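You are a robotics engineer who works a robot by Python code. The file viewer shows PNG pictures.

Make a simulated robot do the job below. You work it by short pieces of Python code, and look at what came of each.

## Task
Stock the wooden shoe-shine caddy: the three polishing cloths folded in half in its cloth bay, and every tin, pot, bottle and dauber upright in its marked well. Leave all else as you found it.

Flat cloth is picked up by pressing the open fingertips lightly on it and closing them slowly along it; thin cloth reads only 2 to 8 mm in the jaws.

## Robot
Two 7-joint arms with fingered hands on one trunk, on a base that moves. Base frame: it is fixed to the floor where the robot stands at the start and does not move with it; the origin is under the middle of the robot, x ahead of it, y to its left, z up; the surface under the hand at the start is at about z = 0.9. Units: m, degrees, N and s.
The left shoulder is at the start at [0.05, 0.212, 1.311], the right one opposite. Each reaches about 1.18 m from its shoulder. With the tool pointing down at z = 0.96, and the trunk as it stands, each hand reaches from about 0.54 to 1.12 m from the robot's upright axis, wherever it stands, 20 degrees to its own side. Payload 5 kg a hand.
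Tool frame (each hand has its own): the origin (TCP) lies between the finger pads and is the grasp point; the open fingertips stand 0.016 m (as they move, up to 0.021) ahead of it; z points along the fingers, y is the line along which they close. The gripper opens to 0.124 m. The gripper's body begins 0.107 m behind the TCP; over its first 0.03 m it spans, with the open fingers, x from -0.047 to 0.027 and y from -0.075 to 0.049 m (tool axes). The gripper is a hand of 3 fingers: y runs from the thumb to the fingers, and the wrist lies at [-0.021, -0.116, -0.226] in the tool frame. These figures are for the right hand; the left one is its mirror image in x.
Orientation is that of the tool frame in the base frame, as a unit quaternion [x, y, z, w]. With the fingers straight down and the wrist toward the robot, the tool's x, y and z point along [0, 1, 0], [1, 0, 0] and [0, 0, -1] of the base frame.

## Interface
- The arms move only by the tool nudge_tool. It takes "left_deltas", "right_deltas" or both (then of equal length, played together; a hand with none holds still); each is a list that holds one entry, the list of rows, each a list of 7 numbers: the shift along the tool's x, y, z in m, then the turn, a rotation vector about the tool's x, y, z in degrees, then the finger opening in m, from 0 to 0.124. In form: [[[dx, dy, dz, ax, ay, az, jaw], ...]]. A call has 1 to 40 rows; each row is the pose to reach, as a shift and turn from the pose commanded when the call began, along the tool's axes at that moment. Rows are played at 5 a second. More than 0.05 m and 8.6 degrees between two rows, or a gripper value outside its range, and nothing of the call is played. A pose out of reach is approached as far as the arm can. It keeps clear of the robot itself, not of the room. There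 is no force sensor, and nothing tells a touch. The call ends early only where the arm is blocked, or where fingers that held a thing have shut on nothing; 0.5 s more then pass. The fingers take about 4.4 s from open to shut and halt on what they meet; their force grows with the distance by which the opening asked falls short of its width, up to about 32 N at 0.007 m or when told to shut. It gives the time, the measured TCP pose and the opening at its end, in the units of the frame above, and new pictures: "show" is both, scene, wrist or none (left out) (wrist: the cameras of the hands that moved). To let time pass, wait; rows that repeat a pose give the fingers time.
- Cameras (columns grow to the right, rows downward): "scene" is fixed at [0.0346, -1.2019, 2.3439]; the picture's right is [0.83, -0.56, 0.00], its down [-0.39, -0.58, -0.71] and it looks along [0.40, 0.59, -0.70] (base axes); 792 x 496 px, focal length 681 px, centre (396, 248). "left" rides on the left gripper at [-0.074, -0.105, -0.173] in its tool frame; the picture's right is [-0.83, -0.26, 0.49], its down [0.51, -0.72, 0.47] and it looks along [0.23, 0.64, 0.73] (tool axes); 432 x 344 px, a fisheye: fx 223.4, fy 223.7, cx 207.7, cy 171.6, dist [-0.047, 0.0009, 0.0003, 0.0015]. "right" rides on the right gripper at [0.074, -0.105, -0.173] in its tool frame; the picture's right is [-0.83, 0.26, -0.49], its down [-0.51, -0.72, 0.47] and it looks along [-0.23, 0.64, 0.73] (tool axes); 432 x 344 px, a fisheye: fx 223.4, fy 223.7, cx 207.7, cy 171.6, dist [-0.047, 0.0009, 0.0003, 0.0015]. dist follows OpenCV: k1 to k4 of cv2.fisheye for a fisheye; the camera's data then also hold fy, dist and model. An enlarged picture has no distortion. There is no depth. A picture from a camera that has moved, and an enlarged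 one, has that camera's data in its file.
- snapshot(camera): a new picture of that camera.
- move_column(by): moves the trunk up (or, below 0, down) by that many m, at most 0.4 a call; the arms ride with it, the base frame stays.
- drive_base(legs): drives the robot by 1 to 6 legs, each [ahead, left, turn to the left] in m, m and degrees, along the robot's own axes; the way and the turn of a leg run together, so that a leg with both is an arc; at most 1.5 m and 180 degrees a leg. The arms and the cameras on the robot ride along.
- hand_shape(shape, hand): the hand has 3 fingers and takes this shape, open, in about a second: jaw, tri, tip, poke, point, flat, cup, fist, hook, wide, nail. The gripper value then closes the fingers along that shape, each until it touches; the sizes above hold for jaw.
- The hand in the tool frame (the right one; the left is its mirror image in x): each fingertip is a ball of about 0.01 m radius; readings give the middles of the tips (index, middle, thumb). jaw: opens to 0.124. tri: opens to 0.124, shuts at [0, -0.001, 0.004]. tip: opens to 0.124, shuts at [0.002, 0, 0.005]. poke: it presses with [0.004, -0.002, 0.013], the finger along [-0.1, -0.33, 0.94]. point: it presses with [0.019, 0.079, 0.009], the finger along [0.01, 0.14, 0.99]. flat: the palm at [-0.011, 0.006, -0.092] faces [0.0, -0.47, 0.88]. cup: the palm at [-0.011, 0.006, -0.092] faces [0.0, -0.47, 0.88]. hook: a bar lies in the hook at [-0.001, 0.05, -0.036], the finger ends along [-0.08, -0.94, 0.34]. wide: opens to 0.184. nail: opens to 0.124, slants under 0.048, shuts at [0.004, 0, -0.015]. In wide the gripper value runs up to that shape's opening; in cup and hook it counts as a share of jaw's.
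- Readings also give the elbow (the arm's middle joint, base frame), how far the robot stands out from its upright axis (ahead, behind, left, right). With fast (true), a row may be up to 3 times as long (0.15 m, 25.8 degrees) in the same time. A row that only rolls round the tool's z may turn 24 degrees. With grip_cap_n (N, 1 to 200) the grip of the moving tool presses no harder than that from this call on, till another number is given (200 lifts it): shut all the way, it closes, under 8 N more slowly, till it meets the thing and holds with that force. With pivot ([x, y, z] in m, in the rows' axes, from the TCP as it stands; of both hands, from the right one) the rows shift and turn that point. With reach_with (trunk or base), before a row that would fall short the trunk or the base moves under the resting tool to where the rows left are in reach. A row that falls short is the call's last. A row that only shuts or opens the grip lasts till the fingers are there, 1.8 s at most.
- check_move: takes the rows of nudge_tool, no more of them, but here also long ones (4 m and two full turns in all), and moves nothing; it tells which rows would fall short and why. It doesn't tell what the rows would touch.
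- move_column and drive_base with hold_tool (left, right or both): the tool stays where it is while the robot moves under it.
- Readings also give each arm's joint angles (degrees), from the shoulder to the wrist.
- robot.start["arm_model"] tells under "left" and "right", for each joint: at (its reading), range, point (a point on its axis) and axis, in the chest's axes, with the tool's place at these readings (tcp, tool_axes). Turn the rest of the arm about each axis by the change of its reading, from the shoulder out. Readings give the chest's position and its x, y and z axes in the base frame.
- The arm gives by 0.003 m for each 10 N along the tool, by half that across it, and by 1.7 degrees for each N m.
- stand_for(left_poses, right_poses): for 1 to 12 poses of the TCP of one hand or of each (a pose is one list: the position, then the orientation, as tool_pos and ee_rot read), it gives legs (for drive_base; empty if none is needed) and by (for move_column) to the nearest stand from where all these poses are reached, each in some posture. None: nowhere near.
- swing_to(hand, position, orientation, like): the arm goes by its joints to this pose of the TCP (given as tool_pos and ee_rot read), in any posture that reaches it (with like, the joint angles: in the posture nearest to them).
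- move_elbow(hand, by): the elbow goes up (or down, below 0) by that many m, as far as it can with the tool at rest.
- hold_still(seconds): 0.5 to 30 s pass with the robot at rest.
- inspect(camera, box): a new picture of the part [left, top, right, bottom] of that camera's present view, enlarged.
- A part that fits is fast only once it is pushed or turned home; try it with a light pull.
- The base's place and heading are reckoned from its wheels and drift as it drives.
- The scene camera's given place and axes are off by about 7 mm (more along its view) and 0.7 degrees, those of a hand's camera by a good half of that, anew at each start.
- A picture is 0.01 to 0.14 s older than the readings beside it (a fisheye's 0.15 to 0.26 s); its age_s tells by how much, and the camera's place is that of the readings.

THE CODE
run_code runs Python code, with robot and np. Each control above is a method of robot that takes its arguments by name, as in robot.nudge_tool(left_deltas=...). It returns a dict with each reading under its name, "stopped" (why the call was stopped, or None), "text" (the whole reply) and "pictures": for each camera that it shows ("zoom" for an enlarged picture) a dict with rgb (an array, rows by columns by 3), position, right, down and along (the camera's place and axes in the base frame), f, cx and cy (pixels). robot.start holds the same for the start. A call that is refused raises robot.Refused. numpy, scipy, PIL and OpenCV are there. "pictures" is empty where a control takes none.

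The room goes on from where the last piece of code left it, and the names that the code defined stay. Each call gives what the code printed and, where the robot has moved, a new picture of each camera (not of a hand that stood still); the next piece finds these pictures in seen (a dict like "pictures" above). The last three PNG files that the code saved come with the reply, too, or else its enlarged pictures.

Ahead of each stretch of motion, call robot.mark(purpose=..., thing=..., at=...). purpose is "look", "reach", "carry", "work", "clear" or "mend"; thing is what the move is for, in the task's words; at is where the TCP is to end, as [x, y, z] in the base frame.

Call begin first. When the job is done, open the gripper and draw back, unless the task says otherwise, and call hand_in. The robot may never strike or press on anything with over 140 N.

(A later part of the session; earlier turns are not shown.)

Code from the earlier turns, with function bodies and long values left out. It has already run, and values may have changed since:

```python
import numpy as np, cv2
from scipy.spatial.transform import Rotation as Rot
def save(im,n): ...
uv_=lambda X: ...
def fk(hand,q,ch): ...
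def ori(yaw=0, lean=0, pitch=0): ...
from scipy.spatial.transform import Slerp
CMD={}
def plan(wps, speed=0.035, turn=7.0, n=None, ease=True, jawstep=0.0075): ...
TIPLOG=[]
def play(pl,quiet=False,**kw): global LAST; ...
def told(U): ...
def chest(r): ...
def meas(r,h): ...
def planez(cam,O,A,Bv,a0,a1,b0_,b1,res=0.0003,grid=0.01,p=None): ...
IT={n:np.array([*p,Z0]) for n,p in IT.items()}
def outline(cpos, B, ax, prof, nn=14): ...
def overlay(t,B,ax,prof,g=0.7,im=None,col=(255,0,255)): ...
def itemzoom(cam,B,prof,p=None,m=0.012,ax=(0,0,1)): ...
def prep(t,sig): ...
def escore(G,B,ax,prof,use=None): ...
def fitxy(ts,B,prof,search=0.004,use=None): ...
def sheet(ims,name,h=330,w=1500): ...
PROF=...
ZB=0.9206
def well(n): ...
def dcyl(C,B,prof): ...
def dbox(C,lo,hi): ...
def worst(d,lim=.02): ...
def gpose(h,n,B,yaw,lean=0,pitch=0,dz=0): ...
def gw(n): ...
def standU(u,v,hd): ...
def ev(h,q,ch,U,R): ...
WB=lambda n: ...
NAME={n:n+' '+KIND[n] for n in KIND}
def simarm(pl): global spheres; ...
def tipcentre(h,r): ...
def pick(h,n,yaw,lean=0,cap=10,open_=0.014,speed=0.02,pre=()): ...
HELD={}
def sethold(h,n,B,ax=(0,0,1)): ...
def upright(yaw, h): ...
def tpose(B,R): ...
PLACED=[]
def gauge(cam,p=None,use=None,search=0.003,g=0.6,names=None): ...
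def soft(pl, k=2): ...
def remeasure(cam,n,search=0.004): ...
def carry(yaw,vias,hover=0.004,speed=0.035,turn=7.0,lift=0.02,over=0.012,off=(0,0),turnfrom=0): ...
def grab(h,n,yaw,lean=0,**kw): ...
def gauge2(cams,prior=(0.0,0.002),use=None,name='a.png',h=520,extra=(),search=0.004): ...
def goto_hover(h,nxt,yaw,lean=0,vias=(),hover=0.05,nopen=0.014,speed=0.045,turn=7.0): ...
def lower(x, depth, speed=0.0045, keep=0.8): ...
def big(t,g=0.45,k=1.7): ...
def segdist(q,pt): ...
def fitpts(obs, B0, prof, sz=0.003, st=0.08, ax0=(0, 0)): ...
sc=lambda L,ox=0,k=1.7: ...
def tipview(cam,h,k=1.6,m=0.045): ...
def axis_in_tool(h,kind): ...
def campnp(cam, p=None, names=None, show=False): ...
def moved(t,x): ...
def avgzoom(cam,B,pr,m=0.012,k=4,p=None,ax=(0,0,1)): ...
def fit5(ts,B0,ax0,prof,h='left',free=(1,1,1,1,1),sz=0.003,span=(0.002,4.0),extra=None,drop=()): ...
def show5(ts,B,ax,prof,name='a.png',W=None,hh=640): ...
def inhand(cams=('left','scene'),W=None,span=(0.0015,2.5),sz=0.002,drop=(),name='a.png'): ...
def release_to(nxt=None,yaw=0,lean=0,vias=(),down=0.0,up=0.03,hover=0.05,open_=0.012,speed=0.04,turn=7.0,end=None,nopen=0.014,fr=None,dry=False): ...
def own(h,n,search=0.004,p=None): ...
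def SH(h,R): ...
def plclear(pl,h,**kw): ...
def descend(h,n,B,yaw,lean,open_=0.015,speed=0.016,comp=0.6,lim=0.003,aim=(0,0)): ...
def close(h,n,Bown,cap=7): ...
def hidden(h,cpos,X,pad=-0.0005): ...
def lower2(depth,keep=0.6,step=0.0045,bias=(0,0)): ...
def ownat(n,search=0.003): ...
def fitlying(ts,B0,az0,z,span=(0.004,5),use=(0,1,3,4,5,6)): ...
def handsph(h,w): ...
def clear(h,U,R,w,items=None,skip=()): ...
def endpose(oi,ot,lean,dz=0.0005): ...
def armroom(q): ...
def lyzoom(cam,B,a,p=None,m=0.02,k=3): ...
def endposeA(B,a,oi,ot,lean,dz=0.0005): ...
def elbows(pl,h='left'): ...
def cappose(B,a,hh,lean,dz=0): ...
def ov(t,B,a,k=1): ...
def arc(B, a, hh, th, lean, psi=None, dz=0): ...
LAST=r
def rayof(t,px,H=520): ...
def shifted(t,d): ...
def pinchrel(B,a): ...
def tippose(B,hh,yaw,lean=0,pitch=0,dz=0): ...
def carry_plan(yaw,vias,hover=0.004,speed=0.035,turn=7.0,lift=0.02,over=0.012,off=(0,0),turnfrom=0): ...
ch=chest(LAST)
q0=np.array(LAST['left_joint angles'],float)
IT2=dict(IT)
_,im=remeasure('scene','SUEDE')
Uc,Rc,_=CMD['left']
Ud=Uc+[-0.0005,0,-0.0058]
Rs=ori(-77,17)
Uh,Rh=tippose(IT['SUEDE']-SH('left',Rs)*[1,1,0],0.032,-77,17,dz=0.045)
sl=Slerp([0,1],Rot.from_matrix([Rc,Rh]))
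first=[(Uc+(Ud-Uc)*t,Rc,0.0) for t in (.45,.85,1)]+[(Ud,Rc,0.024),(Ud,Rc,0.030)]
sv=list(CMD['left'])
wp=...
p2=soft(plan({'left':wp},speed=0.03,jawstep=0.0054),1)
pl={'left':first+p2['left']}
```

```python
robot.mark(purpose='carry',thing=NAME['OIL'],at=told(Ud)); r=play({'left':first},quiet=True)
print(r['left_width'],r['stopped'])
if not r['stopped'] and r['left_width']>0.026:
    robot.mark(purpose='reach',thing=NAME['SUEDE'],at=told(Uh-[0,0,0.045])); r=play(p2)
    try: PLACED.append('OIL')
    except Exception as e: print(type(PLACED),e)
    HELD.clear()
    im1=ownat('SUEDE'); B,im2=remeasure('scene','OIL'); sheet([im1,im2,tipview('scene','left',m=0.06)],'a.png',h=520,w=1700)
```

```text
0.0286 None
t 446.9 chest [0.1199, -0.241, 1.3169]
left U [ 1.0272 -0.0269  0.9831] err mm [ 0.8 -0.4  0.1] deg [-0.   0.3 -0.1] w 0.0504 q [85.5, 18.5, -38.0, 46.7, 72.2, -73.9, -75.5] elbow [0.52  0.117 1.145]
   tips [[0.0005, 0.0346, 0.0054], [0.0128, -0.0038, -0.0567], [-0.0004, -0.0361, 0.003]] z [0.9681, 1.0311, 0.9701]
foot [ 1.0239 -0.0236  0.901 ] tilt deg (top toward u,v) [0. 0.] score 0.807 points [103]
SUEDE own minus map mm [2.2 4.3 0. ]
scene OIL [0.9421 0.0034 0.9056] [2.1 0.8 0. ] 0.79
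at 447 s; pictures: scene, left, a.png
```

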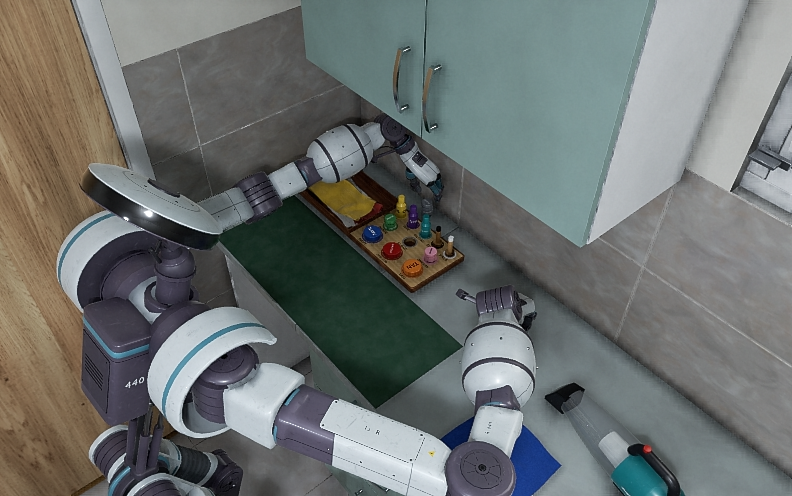

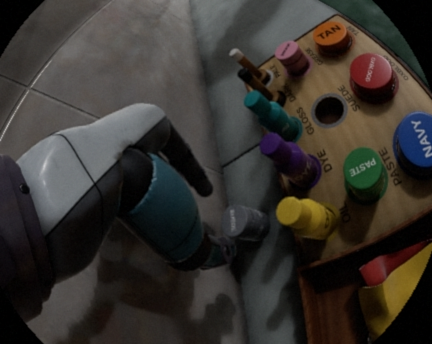

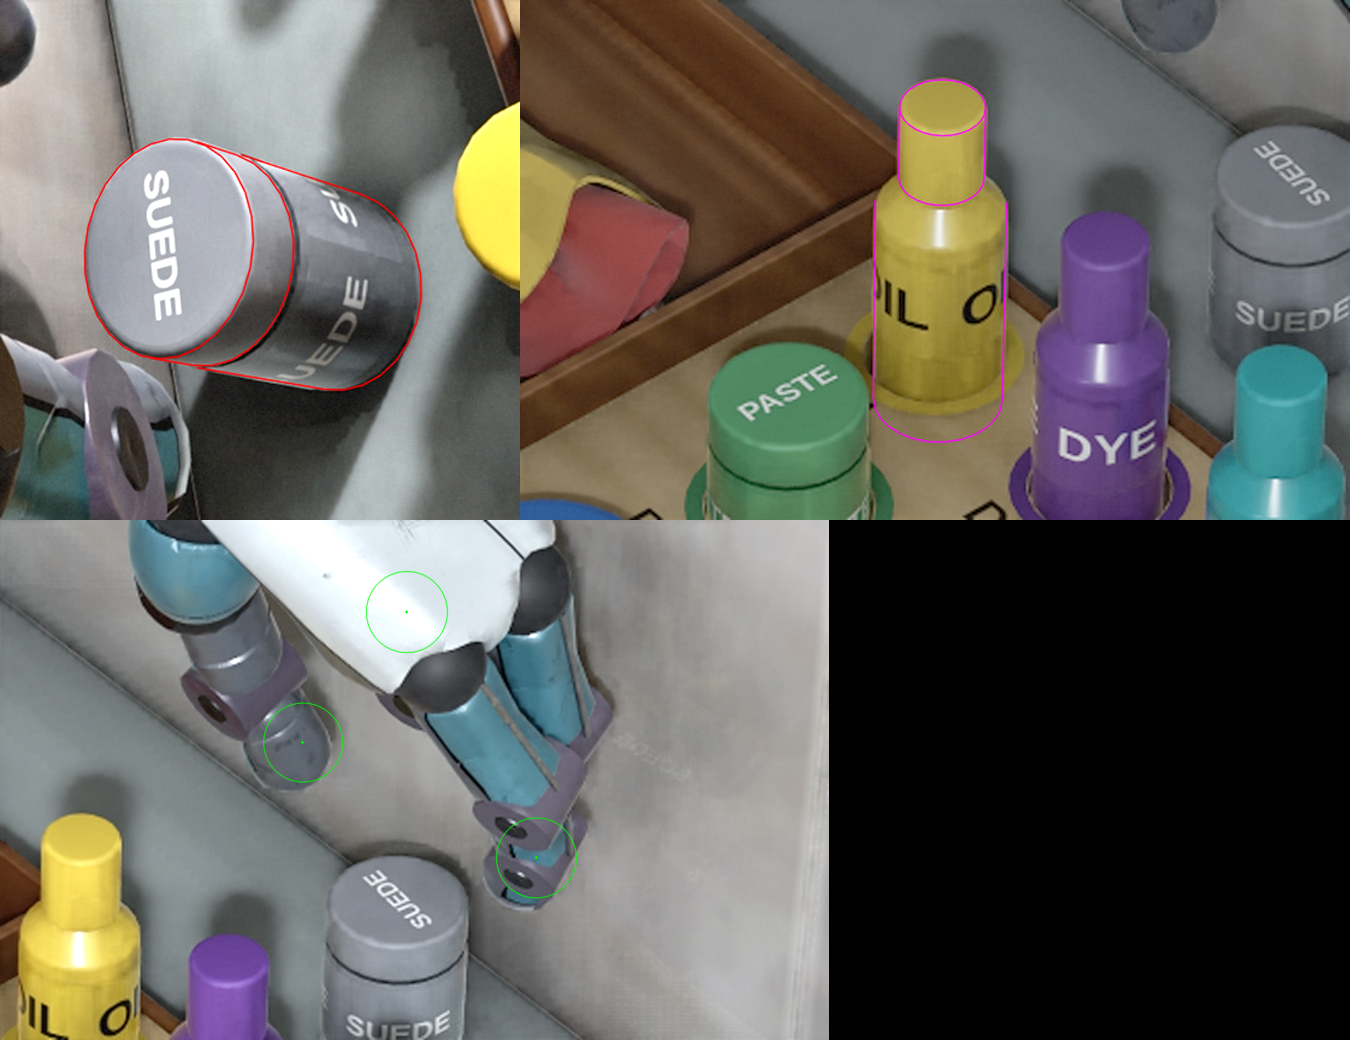

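```python
p,x=campnp('left'); ppr=PROF['pot']
B0=IT['SUEDE']-x[:3]; t=avgzoom('left',B0,ppr); Bown,_=fit5([t],B0,(0,0,1),ppr,free=(1,1,0,0,0),span=(0.0015,1)); print('own',Bown,'-> map',Bown+x[:3],IT['SUEDE'])
P,R=meas(LAST,'left'); e=(P-CMD['left'][0])*[.6,.6,0]
Ug,Rg=tippose(Bown,0.032,-77,17); Ug=Ug-e+Rg@[0.0004,0,0]; print(Ug)
pl=soft(plan({'left':[(Ug+[0,0,0.028],Rg,0.052),(Ug,Rg,0.052)]},speed=0.015),2)
ok=simarm(pl); print(ok,len(pl['left']))
for U,R,w in pl['left']: print(U.round(4),worst(clear('left',U+x[:3],R,w),0.02))
```

```text
left camera shift mm [-2.4 -2.4  2. ] turn -0.25 9 rings, inliers 7
foot [ 1.0254 -0.0239  0.899 ] tilt deg (top toward u,v) [0. 0.] score 0.771 points [103]
own [ 1.0253948  -0.02386565  0.89904193] -> map [ 1.02297082 -0.02621818  0.901     ] [ 1.02177458 -0.02788511  0.901     ]
[ 1.02837437 -0.02519598  0.93615359]
  rows 7 {} {'left': [84.0, 18.0, -38.0, 44.0, 72.0, -71.0, -79.0]}
True 7
[ 1.0274 -0.0258  0.976 ] [(0.0164, 'wall', 'pip'), (0.0183, 'SUEDE', 'tip')]
[ 1.0284 -0.0252  0.9651] [(0.0106, 'SUEDE', 'tip'), (0.0155, 'wall', 'pip')]
[ 1.0284 -0.0252  0.9542] [(0.0074, 'SUEDE', 'tip'), (0.0155, 'wall', 'pip')]
[ 1.0284 -0.0252  0.9433] [(0.0072, 'SUEDE', 'tip'), (0.0155, 'wall', 'pip')]
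[ 1.0284 -0.0252  0.9379] [(0.0071, 'SUEDE', 'tip'), (0.0155, 'wall', 'pip')]
[ 1.0284 -0.0252  0.9364] [(0.0071, 'SUEDE', 'tip'), (0.0155, 'wall', 'pip')]
[ 1.0284 -0.0252  0.9362] [(0.0071, 'SUEDE', 'tip'), (0.0155, 'wall', 'pip')]
at 447 s; pictures: 2178_zoom.png, 2179_zoom.png, 2180_zoom.png
```

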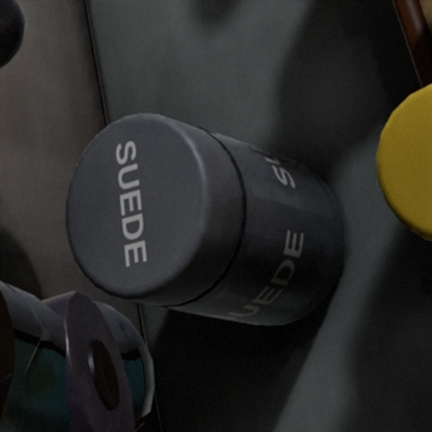

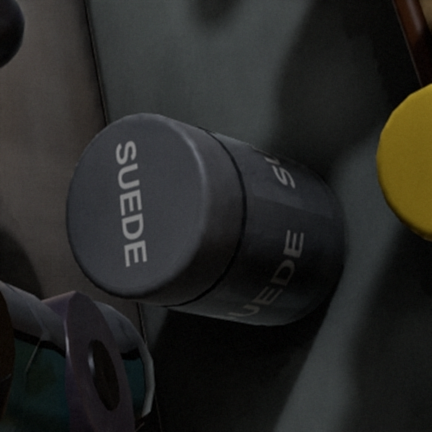

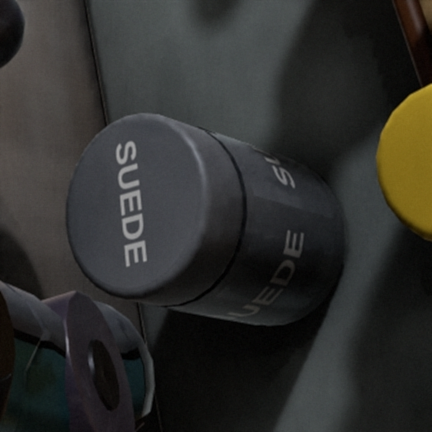

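```python
Bown=np.array([1.0245,-0.0241,0.900])
Ug,Rg=tippose(Bown,0.032,-77,17); Ug=Ug-e+Rg@[-0.0002,0,0]
pl=soft(plan({'left':[(Ug+[0,0,0.028],Rg,0.052),(Ug,Rg,0.052)]},speed=0.015),2)
robot.mark(purpose='reach',thing=NAME['SUEDE'],at=told(Ug)); r=play(pl)
tl=avgzoom('left',Bown,ppr,m=0.02); ts=avgzoom('scene',IT['SUEDE'],ppr,m=0.025)
Bf,_=fit5([tl],Bown,(0,0,1),ppr,free=(1,1,0,0,0),span=(0.0015,1)); pinchrel(Bf,np.array([0,0,1.]))
Bf2,_=fit5([tl],Bown,(0,0,1),ppr,free=(1,1,1,0,0),span=(0.0015,1),sz=0.004); pinchrel(Bf2,np.array([0,0,1.]))
def ovp(t,B,a=(0,0,1)):
    t=dict(t); t['rgb']=big(t,k=1); return overlay(t,B,a,ppr,1,col=(255,0,0))
sheet([ovp(tl,Bf),ovp(ts,IT['SUEDE'])],'a.png',h=620,w=1700)
```

```text
t 448.6 chest [0.12, -0.2411, 1.3168]
left U [ 1.0276 -0.0252  0.9372] err mm [0.7 0.3 0.3] deg [-0.1  0.2 -0. ] w 0.0504 q [83.8, 17.9, -39.0, 43.9, 73.2, -70.7, -78.5] elbow [0.517 0.112 1.132]
   tips [[0.0005, 0.0346, 0.0054], [0.0128, -0.0038, -0.0567], [-0.0004, -0.0361, 0.003]] z [0.9222, 0.9852, 0.9242]
foot [ 1.023  -0.0236  0.9   ] tilt deg (top toward u,v) [0. 0.] score 0.798 points [90]
axis in tool [ 0.289  0.    -0.957] elev 90.0 index (np.float64(0.0313), array([ 3.1, 34.9,  0.9]), np.float64(0.0351)) thumb (np.float64(0.0333), array([  1.6, -35.8,   0.5]), np.float64(0.0358)) lowest 0.9
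foot [ 1.0217 -0.023   0.9016] tilt deg (top toward u,v) [0. 0.] score 0.85 points [90]
axis in tool [ 0.289  0.    -0.957] elev 90.0 index (np.float64(0.0297), array([ 4.2, 35.8,  1.3]), np.float64(0.0361)) thumb (np.float64(0.0317), array([  2.7, -34.9,   0.8]), np.float64(0.035)) lowest 0.9016
at 449 s; pictures: scene, left, a.png
```

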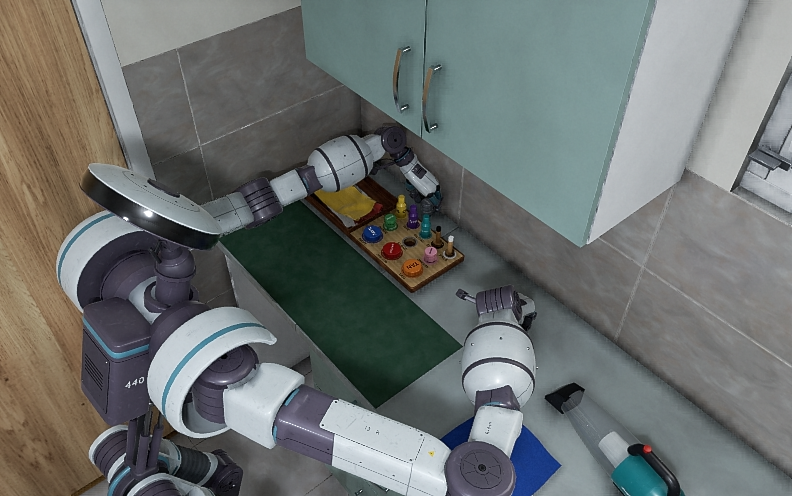

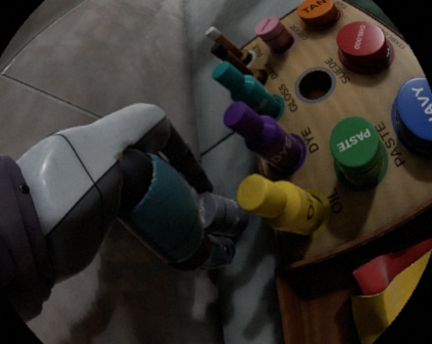

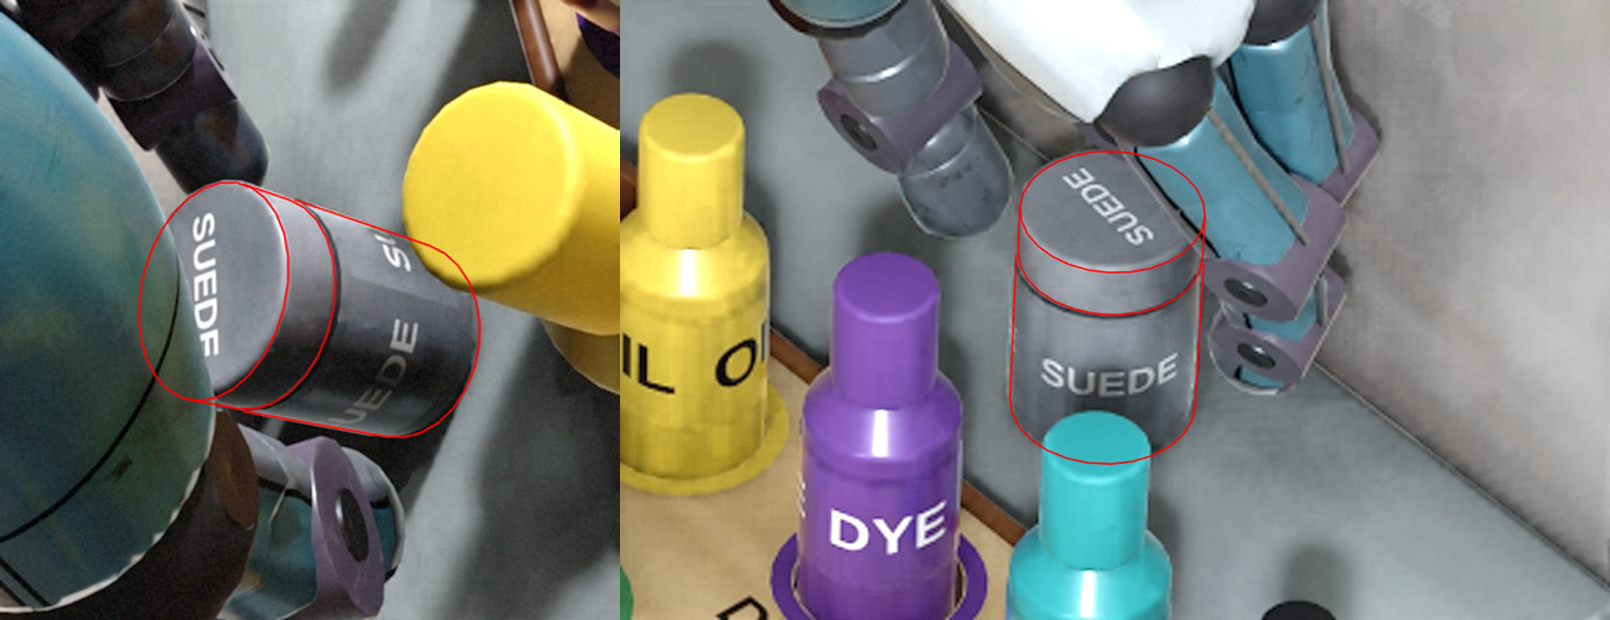

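```python
U,R,_=CMD['left']; xh=ori(-77)[:,0]; U=U-0.0021*xh
Bown=(Bf+Bf2)/2
r=play({'left':[(U,R,0.046),(U,R,0.0),(U,R,0.0)]},grip_cap_n=7); sethold('left','SUEDE',Bown)
if 0.03<r['left_width']<0.04:
    robot.mark(purpose='carry',thing=NAME['SUEDE'],at=told(WB('SUEDE')+[0,0,.036]))
    r=play(soft(plan({'left':[(U+[0,0,0.016],R,0.0)]},speed=0.01),2))
    inhand(); print(HELD); P,R=meas(LAST,'left'); pinchrel(P+R@HELD['b'],R@HELD['a'])
```

```text
t 450.7 chest [0.12, -0.241, 1.3168]
left U [ 1.0254 -0.0261  0.9372] err mm [ 0.5 -0.1  0.3] deg [-0.1  0.2 -0. ] w 0.0293 q [83.5, 18.2, -39.0, 44.7, 73.1, -70.8, -78.0] elbow [0.515 0.114 1.129]
   tips [[-0.0006, 0.0231, 0.0046], [0.0132, -0.0051, -0.0664], [-0.0001, -0.0277, 0.0031]] z [0.9226, 0.9946, 0.9242]
at 451 s; pictures: scene, left
```

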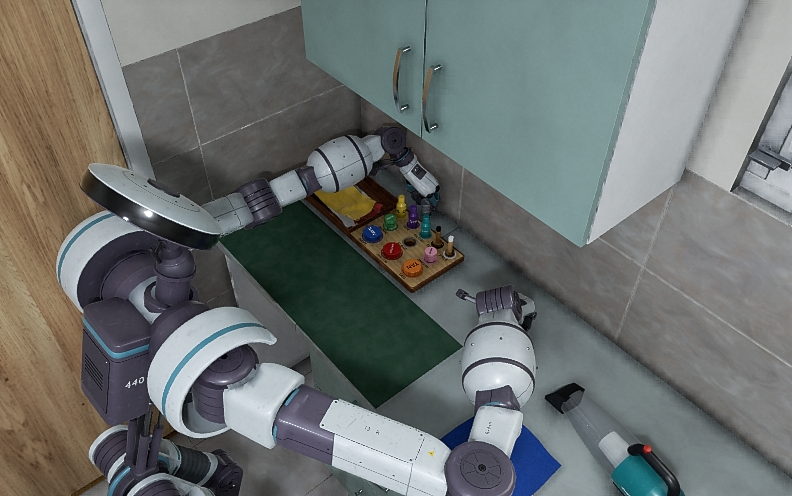

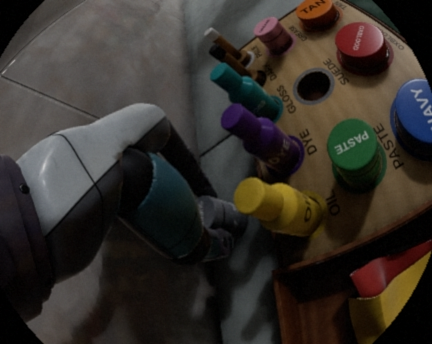

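```python
print(ppr)
tl=avgzoom('left',Bown,ppr,m=0.02); ts=avgzoom('scene',IT['SUEDE'],ppr,m=0.025)
Bf3,af3=fit5([tl],Bown,(0,0,1),ppr,free=(1,1,0,1,1),span=(0.002,3)); pinchrel(Bf3,af3)
Bs3,as3=fit5([ts],IT['SUEDE'],(0,0,1),ppr,free=(1,1,0,1,1),span=(0.002,3))
sheet([ovp(tl,Bf3,af3),ovp(ts,Bs3,as3)],'a.png',h=620,w=1700)
print([ (x[1],x[2],np.round(x[3][0][1]-x[3][2][1],4)) for x in TIPLOG if x[0]=='left' and 0.028<x[2]<0.036][-25:])
```

```text
[(np.float64(0.018001499290485095), np.float64(0.0), np.float64(0.037)), (np.float64(0.017714364335108902), np.float64(0.03808769334054578), np.float64(0.04881485782035261))]
foot [ 1.0226 -0.0219  0.9008] tilt deg (top toward u,v) [-0.4  0.2] score 0.824 points [61]
axis in tool [ 0.283 -0.006 -0.959] elev 89.5 index (np.float64(0.0308), array([-0.1, 25.7, -0.2]), np.float64(0.0257)) thumb (np.float64(0.0327), array([ -0.1, -25.1,   0.1]), np.float64(0.0251)) lowest 0.9007
foot [ 1.0212 -0.0249  0.901 ] tilt deg (top toward u,v) [-0.2 -0.5] score 0.637 points [69]
[('jaw', 0.0307, np.float64(0.0511)), ('jaw', 0.0348, np.float64(0.0547)), ('jaw', 0.0346, np.float64(0.058)), ('tip', 0.0336, np.float64(0.0514)), ('tip', 0.0353, np.float64(0.0563)), ('tip', 0.0331, np.float64(0.0525)), ('tip', 0.0286, np.float64(0.0493)), ('tip', 0.0293, np.float64(0.0508))]
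at 451 s; pictures: a.png
```

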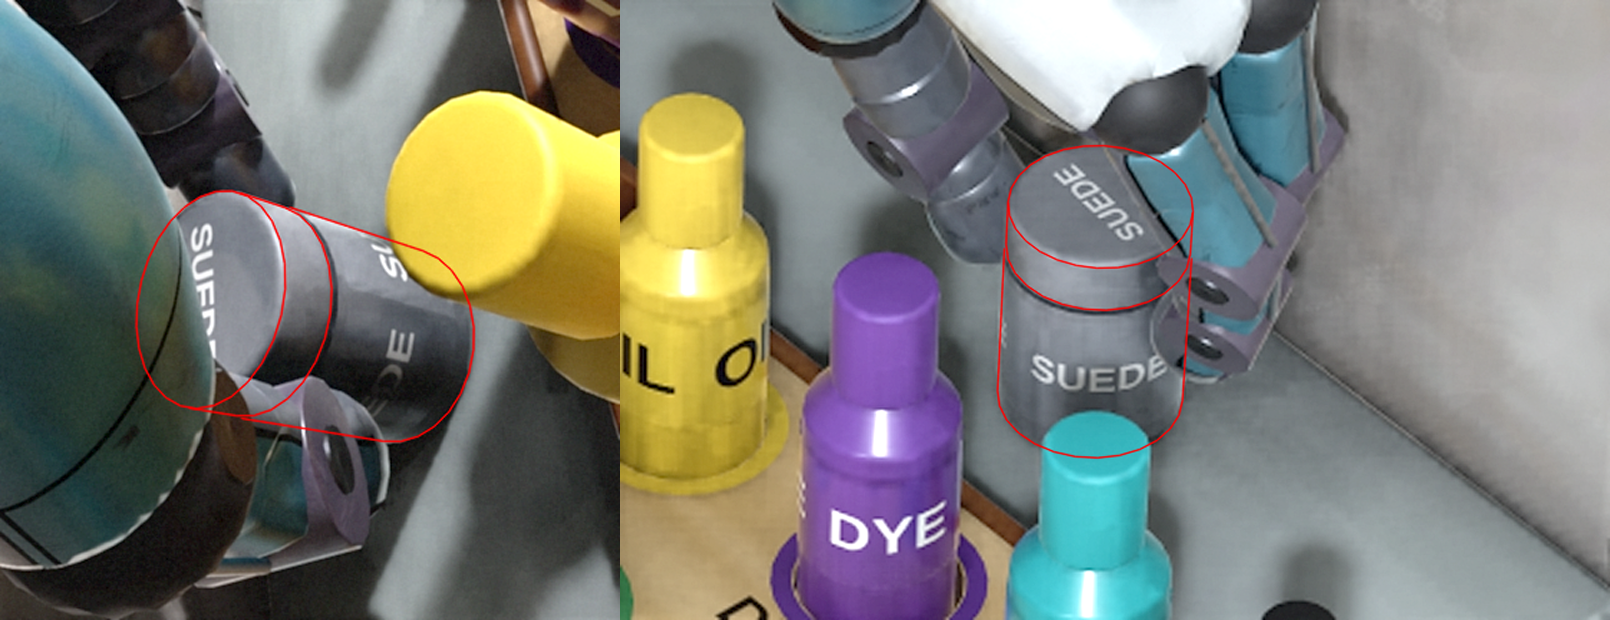

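```python
sethold('left','SUEDE',Bf3,af3)
U,R,_=CMD['left']
robot.mark(purpose='carry',thing=NAME['SUEDE'],at=told(WB('SUEDE')+[0,0,.036]))
r=play(soft(plan({'left':[(U+[0,0,0.018],R,0.0)]},speed=0.011),2))
inhand(); print(HELD); P,R=meas(LAST,'left'); pinchrel(P+R@HELD['b'],R@HELD['a'])
```

```text
t 451.9 chest [0.12, -0.241, 1.3168]
left U [ 1.0256 -0.0264  0.9548] err mm [ 0.7 -0.4 -0.1] deg [-0.1  0.2 -0. ] w 0.0295 q [84.2, 18.5, -38.8, 45.8, 72.9, -71.9, -76.8] elbow [0.517 0.117 1.135]
   tips [[-0.0006, 0.0231, 0.0046], [0.013, -0.0029, -0.0714], [-0.0001, -0.0277, 0.0031]] z [0.9402, 1.0169, 0.9418]
left camera shift mm [-1.2 -2.   0.8] turn -0.22 10 rings, inliers 8
scene camera shift mm [-0.8  1.1 -0.5] turn -0.05 11 rings, inliers 11
foot [ 1.0215 -0.025   0.9184] tilt deg (top toward u,v) [ 0.  -0.4] score 0.742 points [65, 67]
grip point in tool mm [-0.1 -1.5  3.4] moved [-0.2  1.2  0.7] axis in tool deg [16.5  0.4]
{'h': 'left', 'n': 'SUEDE', 'b': array([-0.01262779, -0.00401541,  0.03498248]), 'a': array([ 0.28735733,  0.00778413, -0.95779182]), 'x': array([-0.00118723, -0.00203255,  0.00076796, -0.00390453])}
axis in tool [ 0.287  0.008 -0.958] elev 89.6 index (np.float64(0.0319), array([-0.1, 24.6,  0.2]), np.float64(0.0246)) thumb (np.float64(0.0331), array([  0. , -26.2,  -0.2]), np.float64(0.0262)) lowest 0.9175
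at 452 s; pictures: scene, left, a.png
```

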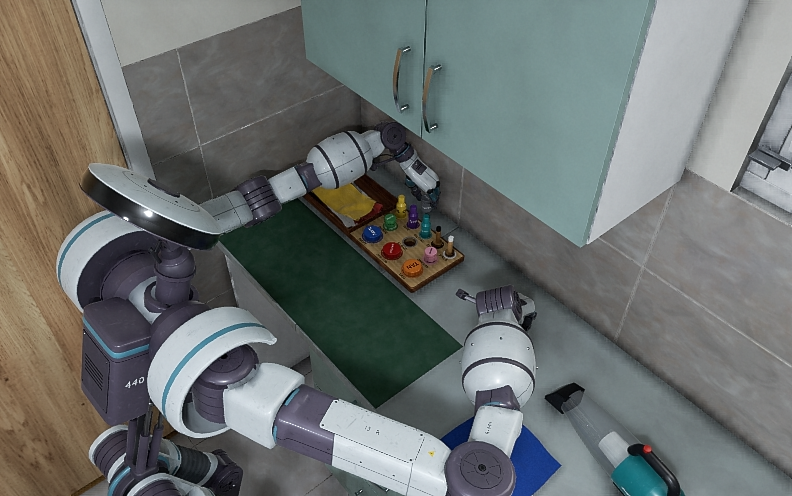

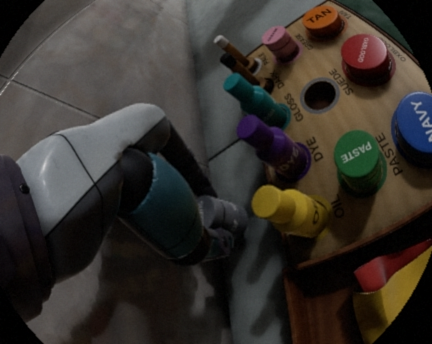

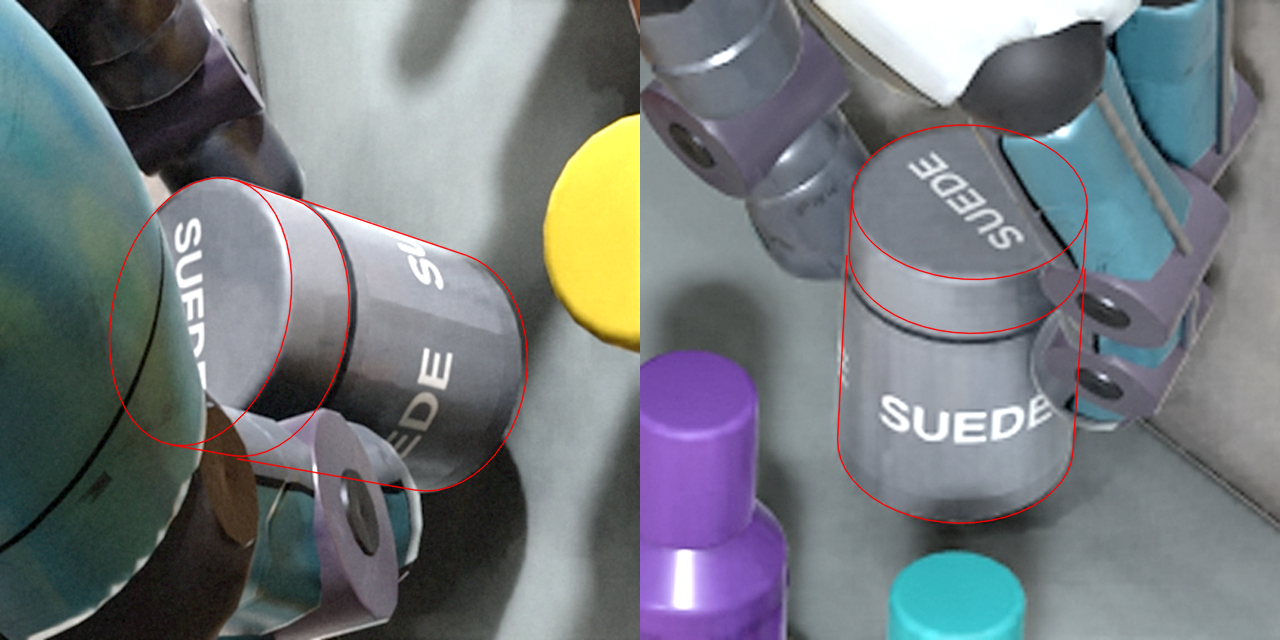

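```python
pl=carry_plan(-77,[(1.012,-0.030,0.992),(0.975,-0.053,1.014),(0.925,-0.083,1.015),(0.888,-0.104,0.998)],hover=0.005,speed=0.028,lift=0.035,over=0.035,off=(0.001,0.0015))
ok=simarm(pl); ok2=plclear(pl,'left',held='SUEDE',lim=0.006); print(ok,ok2,len(pl['left']),elbows(pl)[:,1].max())
for U,R,w in pl['left']:
    B=U+R@HELD['b']+HELD['x'][:3]; print(B.round(3),worst(clear('left',U+HELD['x'][:3],R,0.034,skip=['SUEDE']),0.02))
```

```text
rows 16 {} {'left': [70.0, 28.0, -40.0, 84.0, 68.0, -73.0, -52.0]}
  near: []
True True 16 0.18676727100148924
[ 1.021 -0.025  0.929] [(0.0177, 'wall', 'pip')]
[ 1.021 -0.025  0.946] [(0.0177, 'wall', 'pip')]
[ 1.019 -0.026  0.97 ] [(0.0196, 'wall', 'pip')]
[ 1.011 -0.032  0.992] []
[ 0.995 -0.042  1.007] []
[ 0.973 -0.055  1.015] []
[ 0.952 -0.068  1.015] []
[ 0.93  -0.081  1.016] []
[ 0.907 -0.095  1.012] []
[ 0.888 -0.106  1.   ] []
[ 0.883 -0.107  0.978] []
[ 0.882 -0.108  0.953] []
[ 0.882 -0.108  0.936] []
[ 0.882 -0.108  0.929] []
[ 0.882 -0.108  0.927] []
[ 0.882 -0.108  0.926] []
at 452 s; pictures: none, as the robot has not moved
```

```python
robot.mark(purpose='carry',thing=NAME['SUEDE'],at=told(pl['left'][-1][0]-[0,0,0.020])); r=play(pl)
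inhand(W='SUEDE'); print(HELD)
```

```text
t 455.4 chest [0.1201, -0.2411, 1.3166]
left U [ 0.887  -0.109   0.9633] err mm [ 0.8 -0.3  0.5] deg [ 0.1 -0.   0.2] w 0.0295 q [70.8, 28.1, -40.8, 84.5, 68.1, -72.9, -51.6] elbow [0.438 0.186 1.057]
   tips [[-0.0006, 0.0231, 0.0046], [0.013, -0.0029, -0.0714], [-0.0001, -0.0277, 0.0031]] z [0.9489, 1.0254, 0.9501]
left camera shift mm [-2.1 -3.1 -0.4] turn -0.17 6 rings, inliers 5
scene camera shift mm [-1.6  1.2 -0. ] turn -0.08 8 rings, inliers 7
foot [ 0.8814 -0.1077  0.9273] tilt deg (top toward u,v) [-1.1 -0.5] score 0.884 points [64, 66]
grip point in tool mm [-0.6 -2.7  1.6] moved [-0.4 -1.2 -1.8] axis in tool deg [15.4  0.6]
foot minus well mm [-0.9 -0.7  6.5]
{'h': 'left', 'n': 'SUEDE', 'b': array([-0.0124239 , -0.00531656,  0.03334065]), 'a': array([ 0.2683408 ,  0.01026085, -0.9632694 ]), 'x': array([-0.00212649, -0.00313206, -0.00044261, -0.00288325])}
at 455 s; pictures: scene, left, a.png
```

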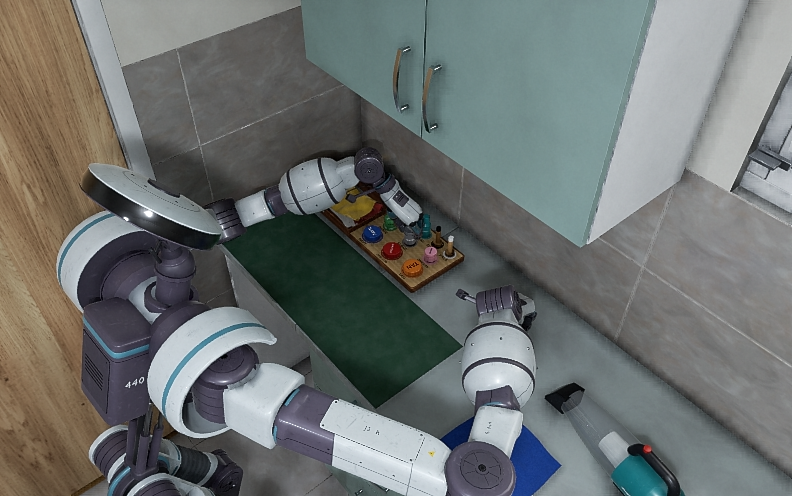

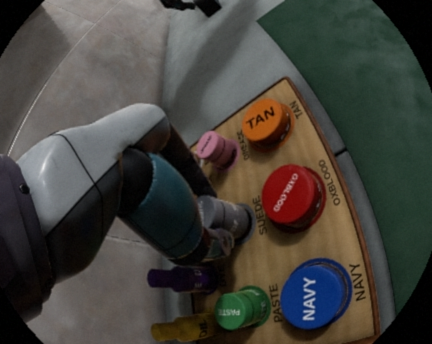

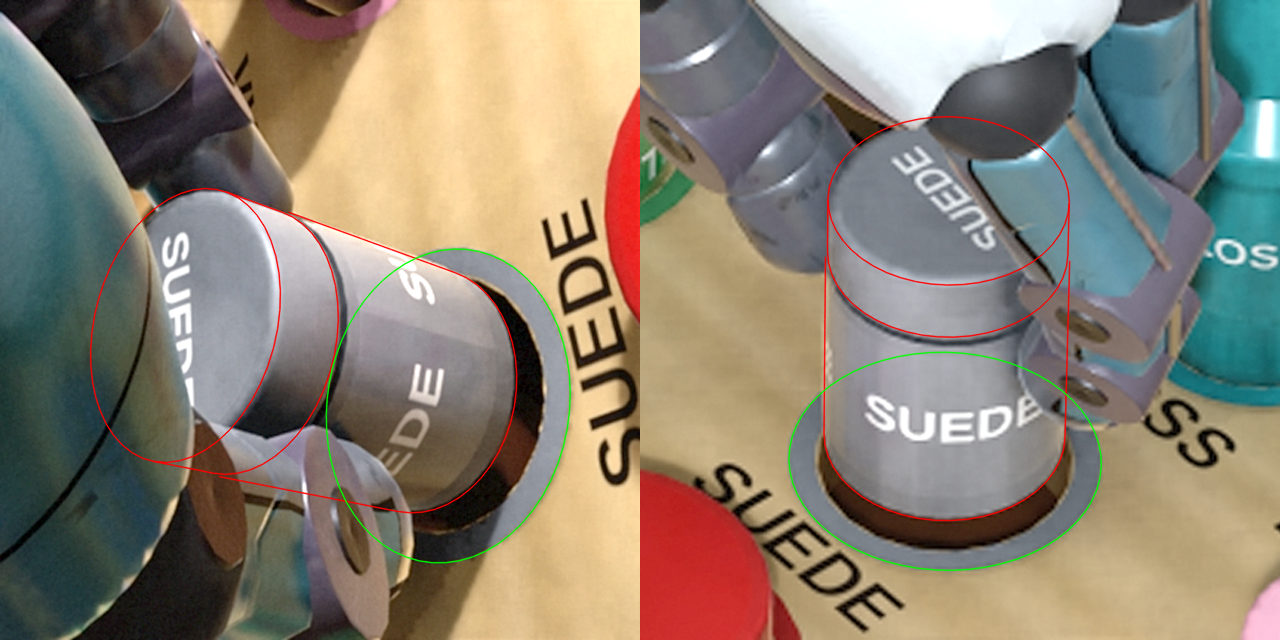

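```python
lower2(0.008)
inhand(W='SUEDE',drop=(2,)); print(HELD)
```

```text
near: [(0.0116, 'block', 'tip', 5)]
t 456.9 chest [0.12, -0.241, 1.3166]
left U [ 0.8889 -0.1076  0.949 ] err mm [0.8 0.2 0.4] deg [ 0.  -0.1  0.1] w 0.0295 q [70.3, 27.7, -40.8, 82.7, 68.7, -72.5, -52.7] elbow [0.437 0.182 1.054]
   tips [[-0.0006, 0.0231, 0.0046], [0.013, -0.0029, -0.0714], [-0.0001, -0.0277, 0.0031]] z [0.9347, 1.0112, 0.9357]
left camera shift mm [-1.9 -3.  -0.7] turn -0.19 6 rings, inliers 3
scene camera shift mm [-1.8  1.4  0. ] turn -0.09 9 rings, inliers 8
foot [ 0.8846 -0.1076  0.9065] tilt deg (top toward u,v) [-2.   0.2] score 0.773 points [49, 54]
grip point in tool mm [-2.  -1.6  7.6] moved [-1.5  1.1  6.1] axis in tool deg [13.5  0. ]
foot minus well mm [  2.3  -0.6 -14.3]
{'h': 'left', 'n': 'SUEDE', 'b': array([-0.01283093, -0.00392867,  0.03969048]), 'a': array([ 0.23639652,  0.00065706, -0.97165645]), 'x': array([-0.00189497, -0.00300875, -0.00073987, -0.00323982])}
at 457 s; pictures: scene, left, a.png
```

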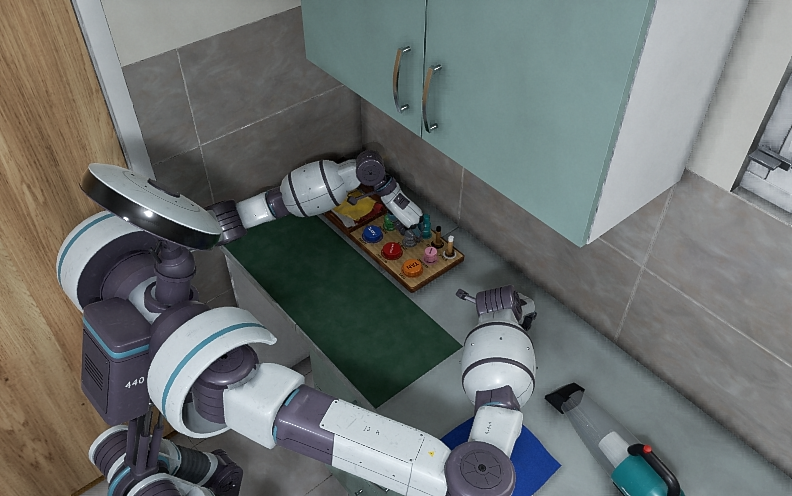

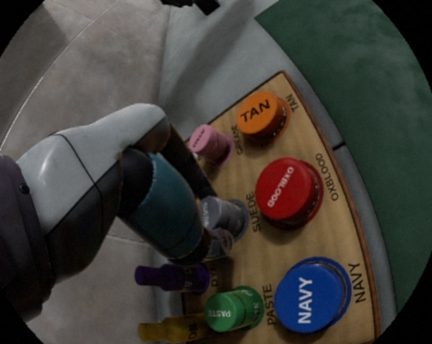

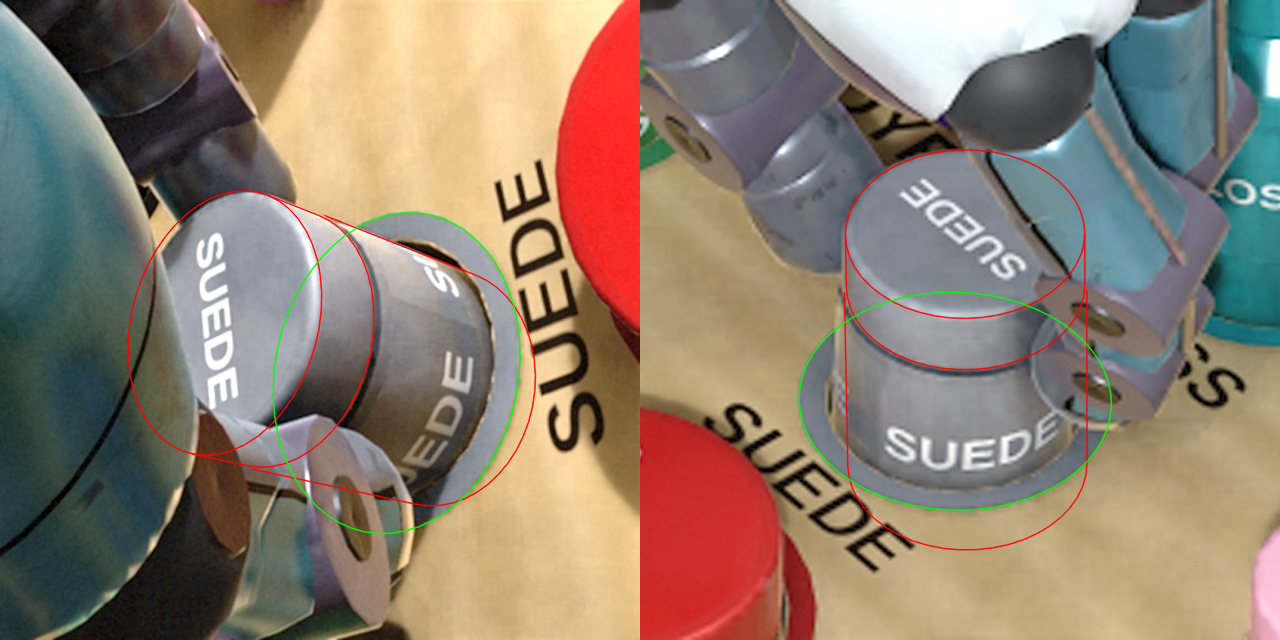

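```python
Bq=WB('SUEDE')
tl=avgzoom('left',Bq,ppr,m=0.008,k=5); ts=avgzoom('scene',Bq,ppr,m=0.008,k=5)
sheet([big(tl,k=1.6),big(ts,k=1.6)],'a.png',h=760,w=1900)
print(LAST['left_width'],LAST['left_fingertips'])
r=robot.snapshot(camera='scene'); print({k:r[k] for k in r if k.startswith('left_') })
```

```text
0.0295 [[-0.0006, 0.0231, 0.0046], [0.013, -0.0029, -0.0714], [-0.0001, -0.0277, 0.0031]]
{}
at 457 s; pictures: a.png
```

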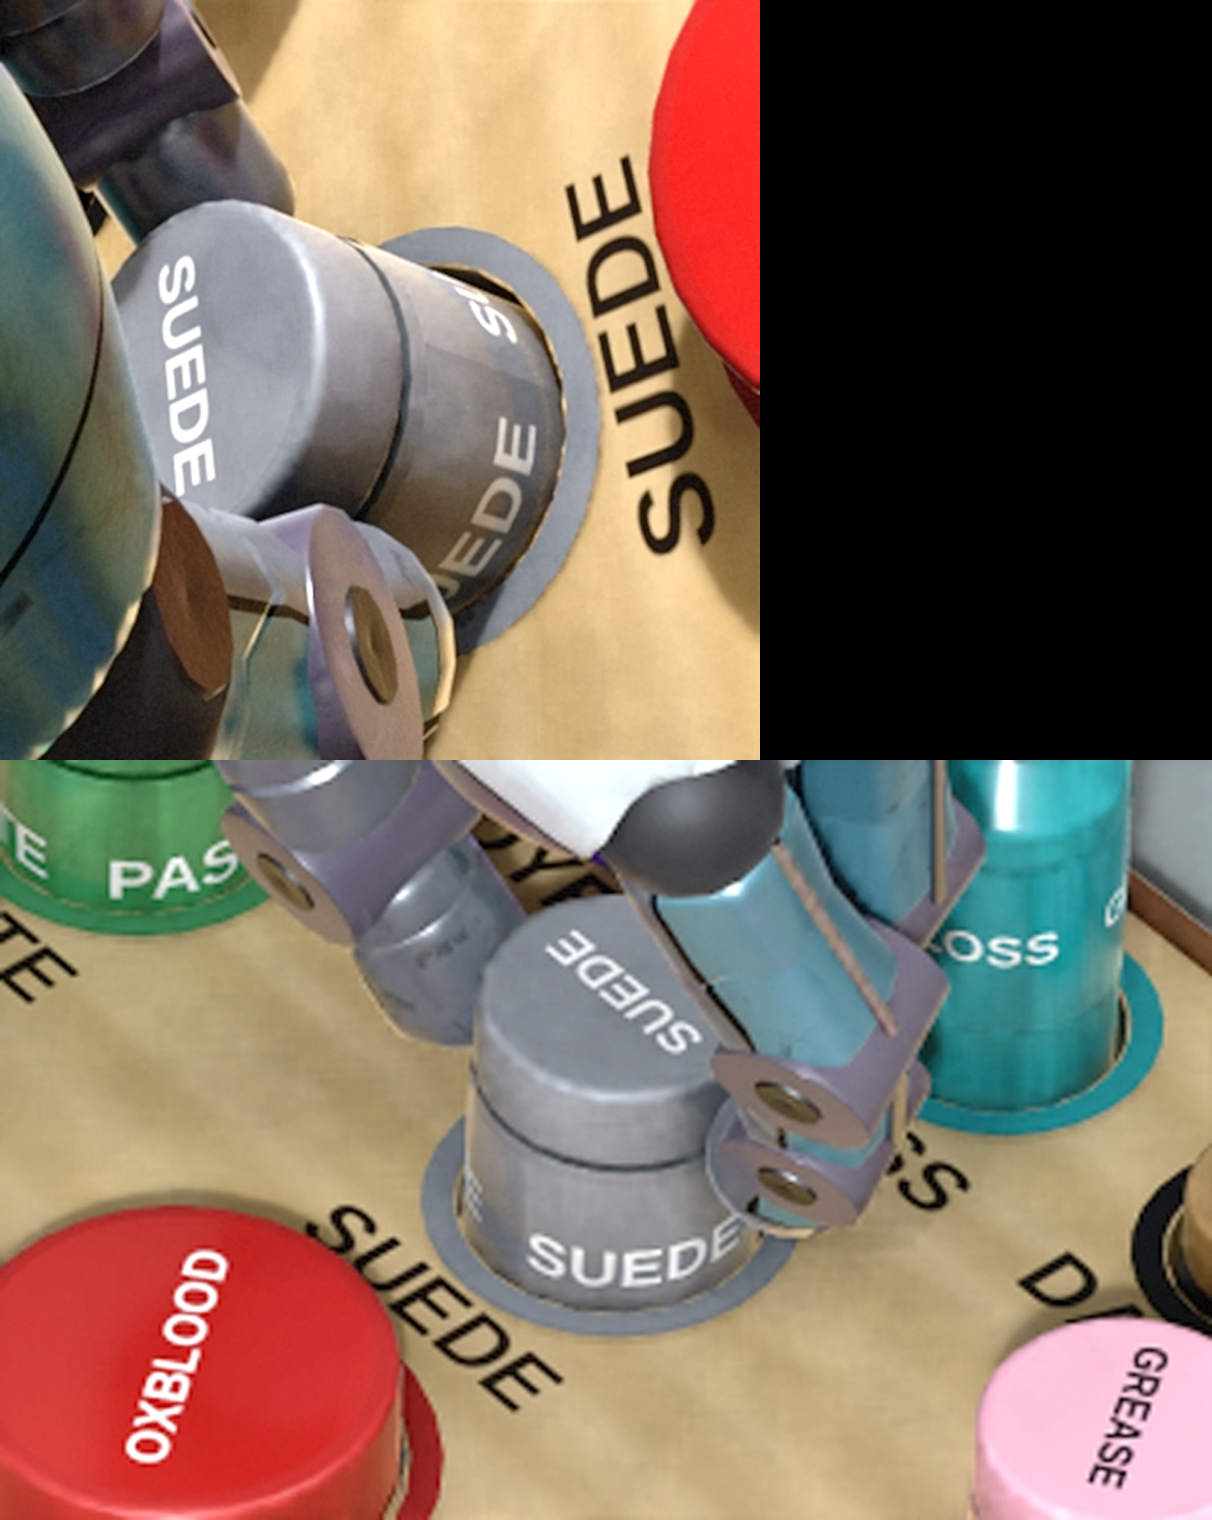

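```python
xl=HELD['x'][:3]
tl2=shifted(tl,xl); ts2=shifted(ts,[-.0015,.0013,0])
for z0 in (0.9056,0.9126):
    Bz,az=fit5([tl2,ts2],np.array([*Bq[:2],z0]),(0,0,1),ppr,free=(1,1,1,1,1),sz=0.006,span=(0.0015,4),drop=(2,),extra=lambda cp,X: X[:,2]>ZB+0.002)
    print('   top centre',(Bz+az*0.0488).round(4),'foot-well',((Bz-Bq)*1000).round(1))
sheet([ovp(tl2,Bz,az),ovp(ts2,Bz,az)],'a.png',h=620,w=1700)
ch=chest(LAST); q0=np.array(LAST['left_joint angles'],float)
Uc,Rc,_=CMD['left']
for U,R in [(np.array([0.74,-0.10,1.06]),ori(-45,5)),(np.array([0.70,-0.05,1.06]),ori(-30,0)),(np.array([0.70,-0.15,1.06]),ori(-30,0)),(np.array([0.68,-0.10,1.05]),ori(-50,10)),(np.array([0.66,-0.05,1.05]),ori(-60,10))]:
    q,e,mg,j,sd=ev('left',q0,ch,U,R); print(U,q.round(),round(e,4),round(mg),j,armroom(q),uv_(fk('left',q,ch)[2][3]).round(3))
```

```text
foot [ 0.8814 -0.1041  0.9065] tilt deg (top toward u,v) [ 0.4 -2.6] score 0.831 points [40, 46]
   top centre [ 0.8817 -0.1063  0.9553] foot-well [-1.   2.9  0.9]
foot [ 0.8804 -0.1034  0.907 ] tilt deg (top toward u,v) [ 2.  -3.7] score 0.812 points [40, 48]
   top centre [ 0.8821 -0.1066  0.9557] foot-well [-1.9  3.5  1.4]
[ 0.74 -0.1   1.06] [ 66.  37. -35. 114.  58. -87.   1.] 0.0 28 6 side 0.033 top 0.092 items 0.204 [0.388 0.247 1.056]
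[ 0.7  -0.05  1.06] [ 60.  43. -29. 121.  56. -88.  15.] 0.0 23 4 side -0.006 top 0.113 items 0.238 [0.338 0.286 1.052]
[ 0.7  -0.15  1.06] [ 64.  32. -36. 121.  48. -94.  22.] 0.0 21 6 side 0.064 top 0.067 items 0.216 [0.393 0.215 1.029]
[ 0.68 -0.1   1.05] [ 62.  41. -35. 124.  56. -86.  -1.] 0.0 20 4 side 0.009 top 0.102 items 0.238 [0.352 0.272 1.048]
[ 0.66 -0.05  1.05] [ 58.  48. -30. 124.  68. -82. -14.] 0.0 20 4 side -0.035 top 0.144 items 0.255 [0.309 0.317 1.068]
at 457 s; pictures: a.png
```

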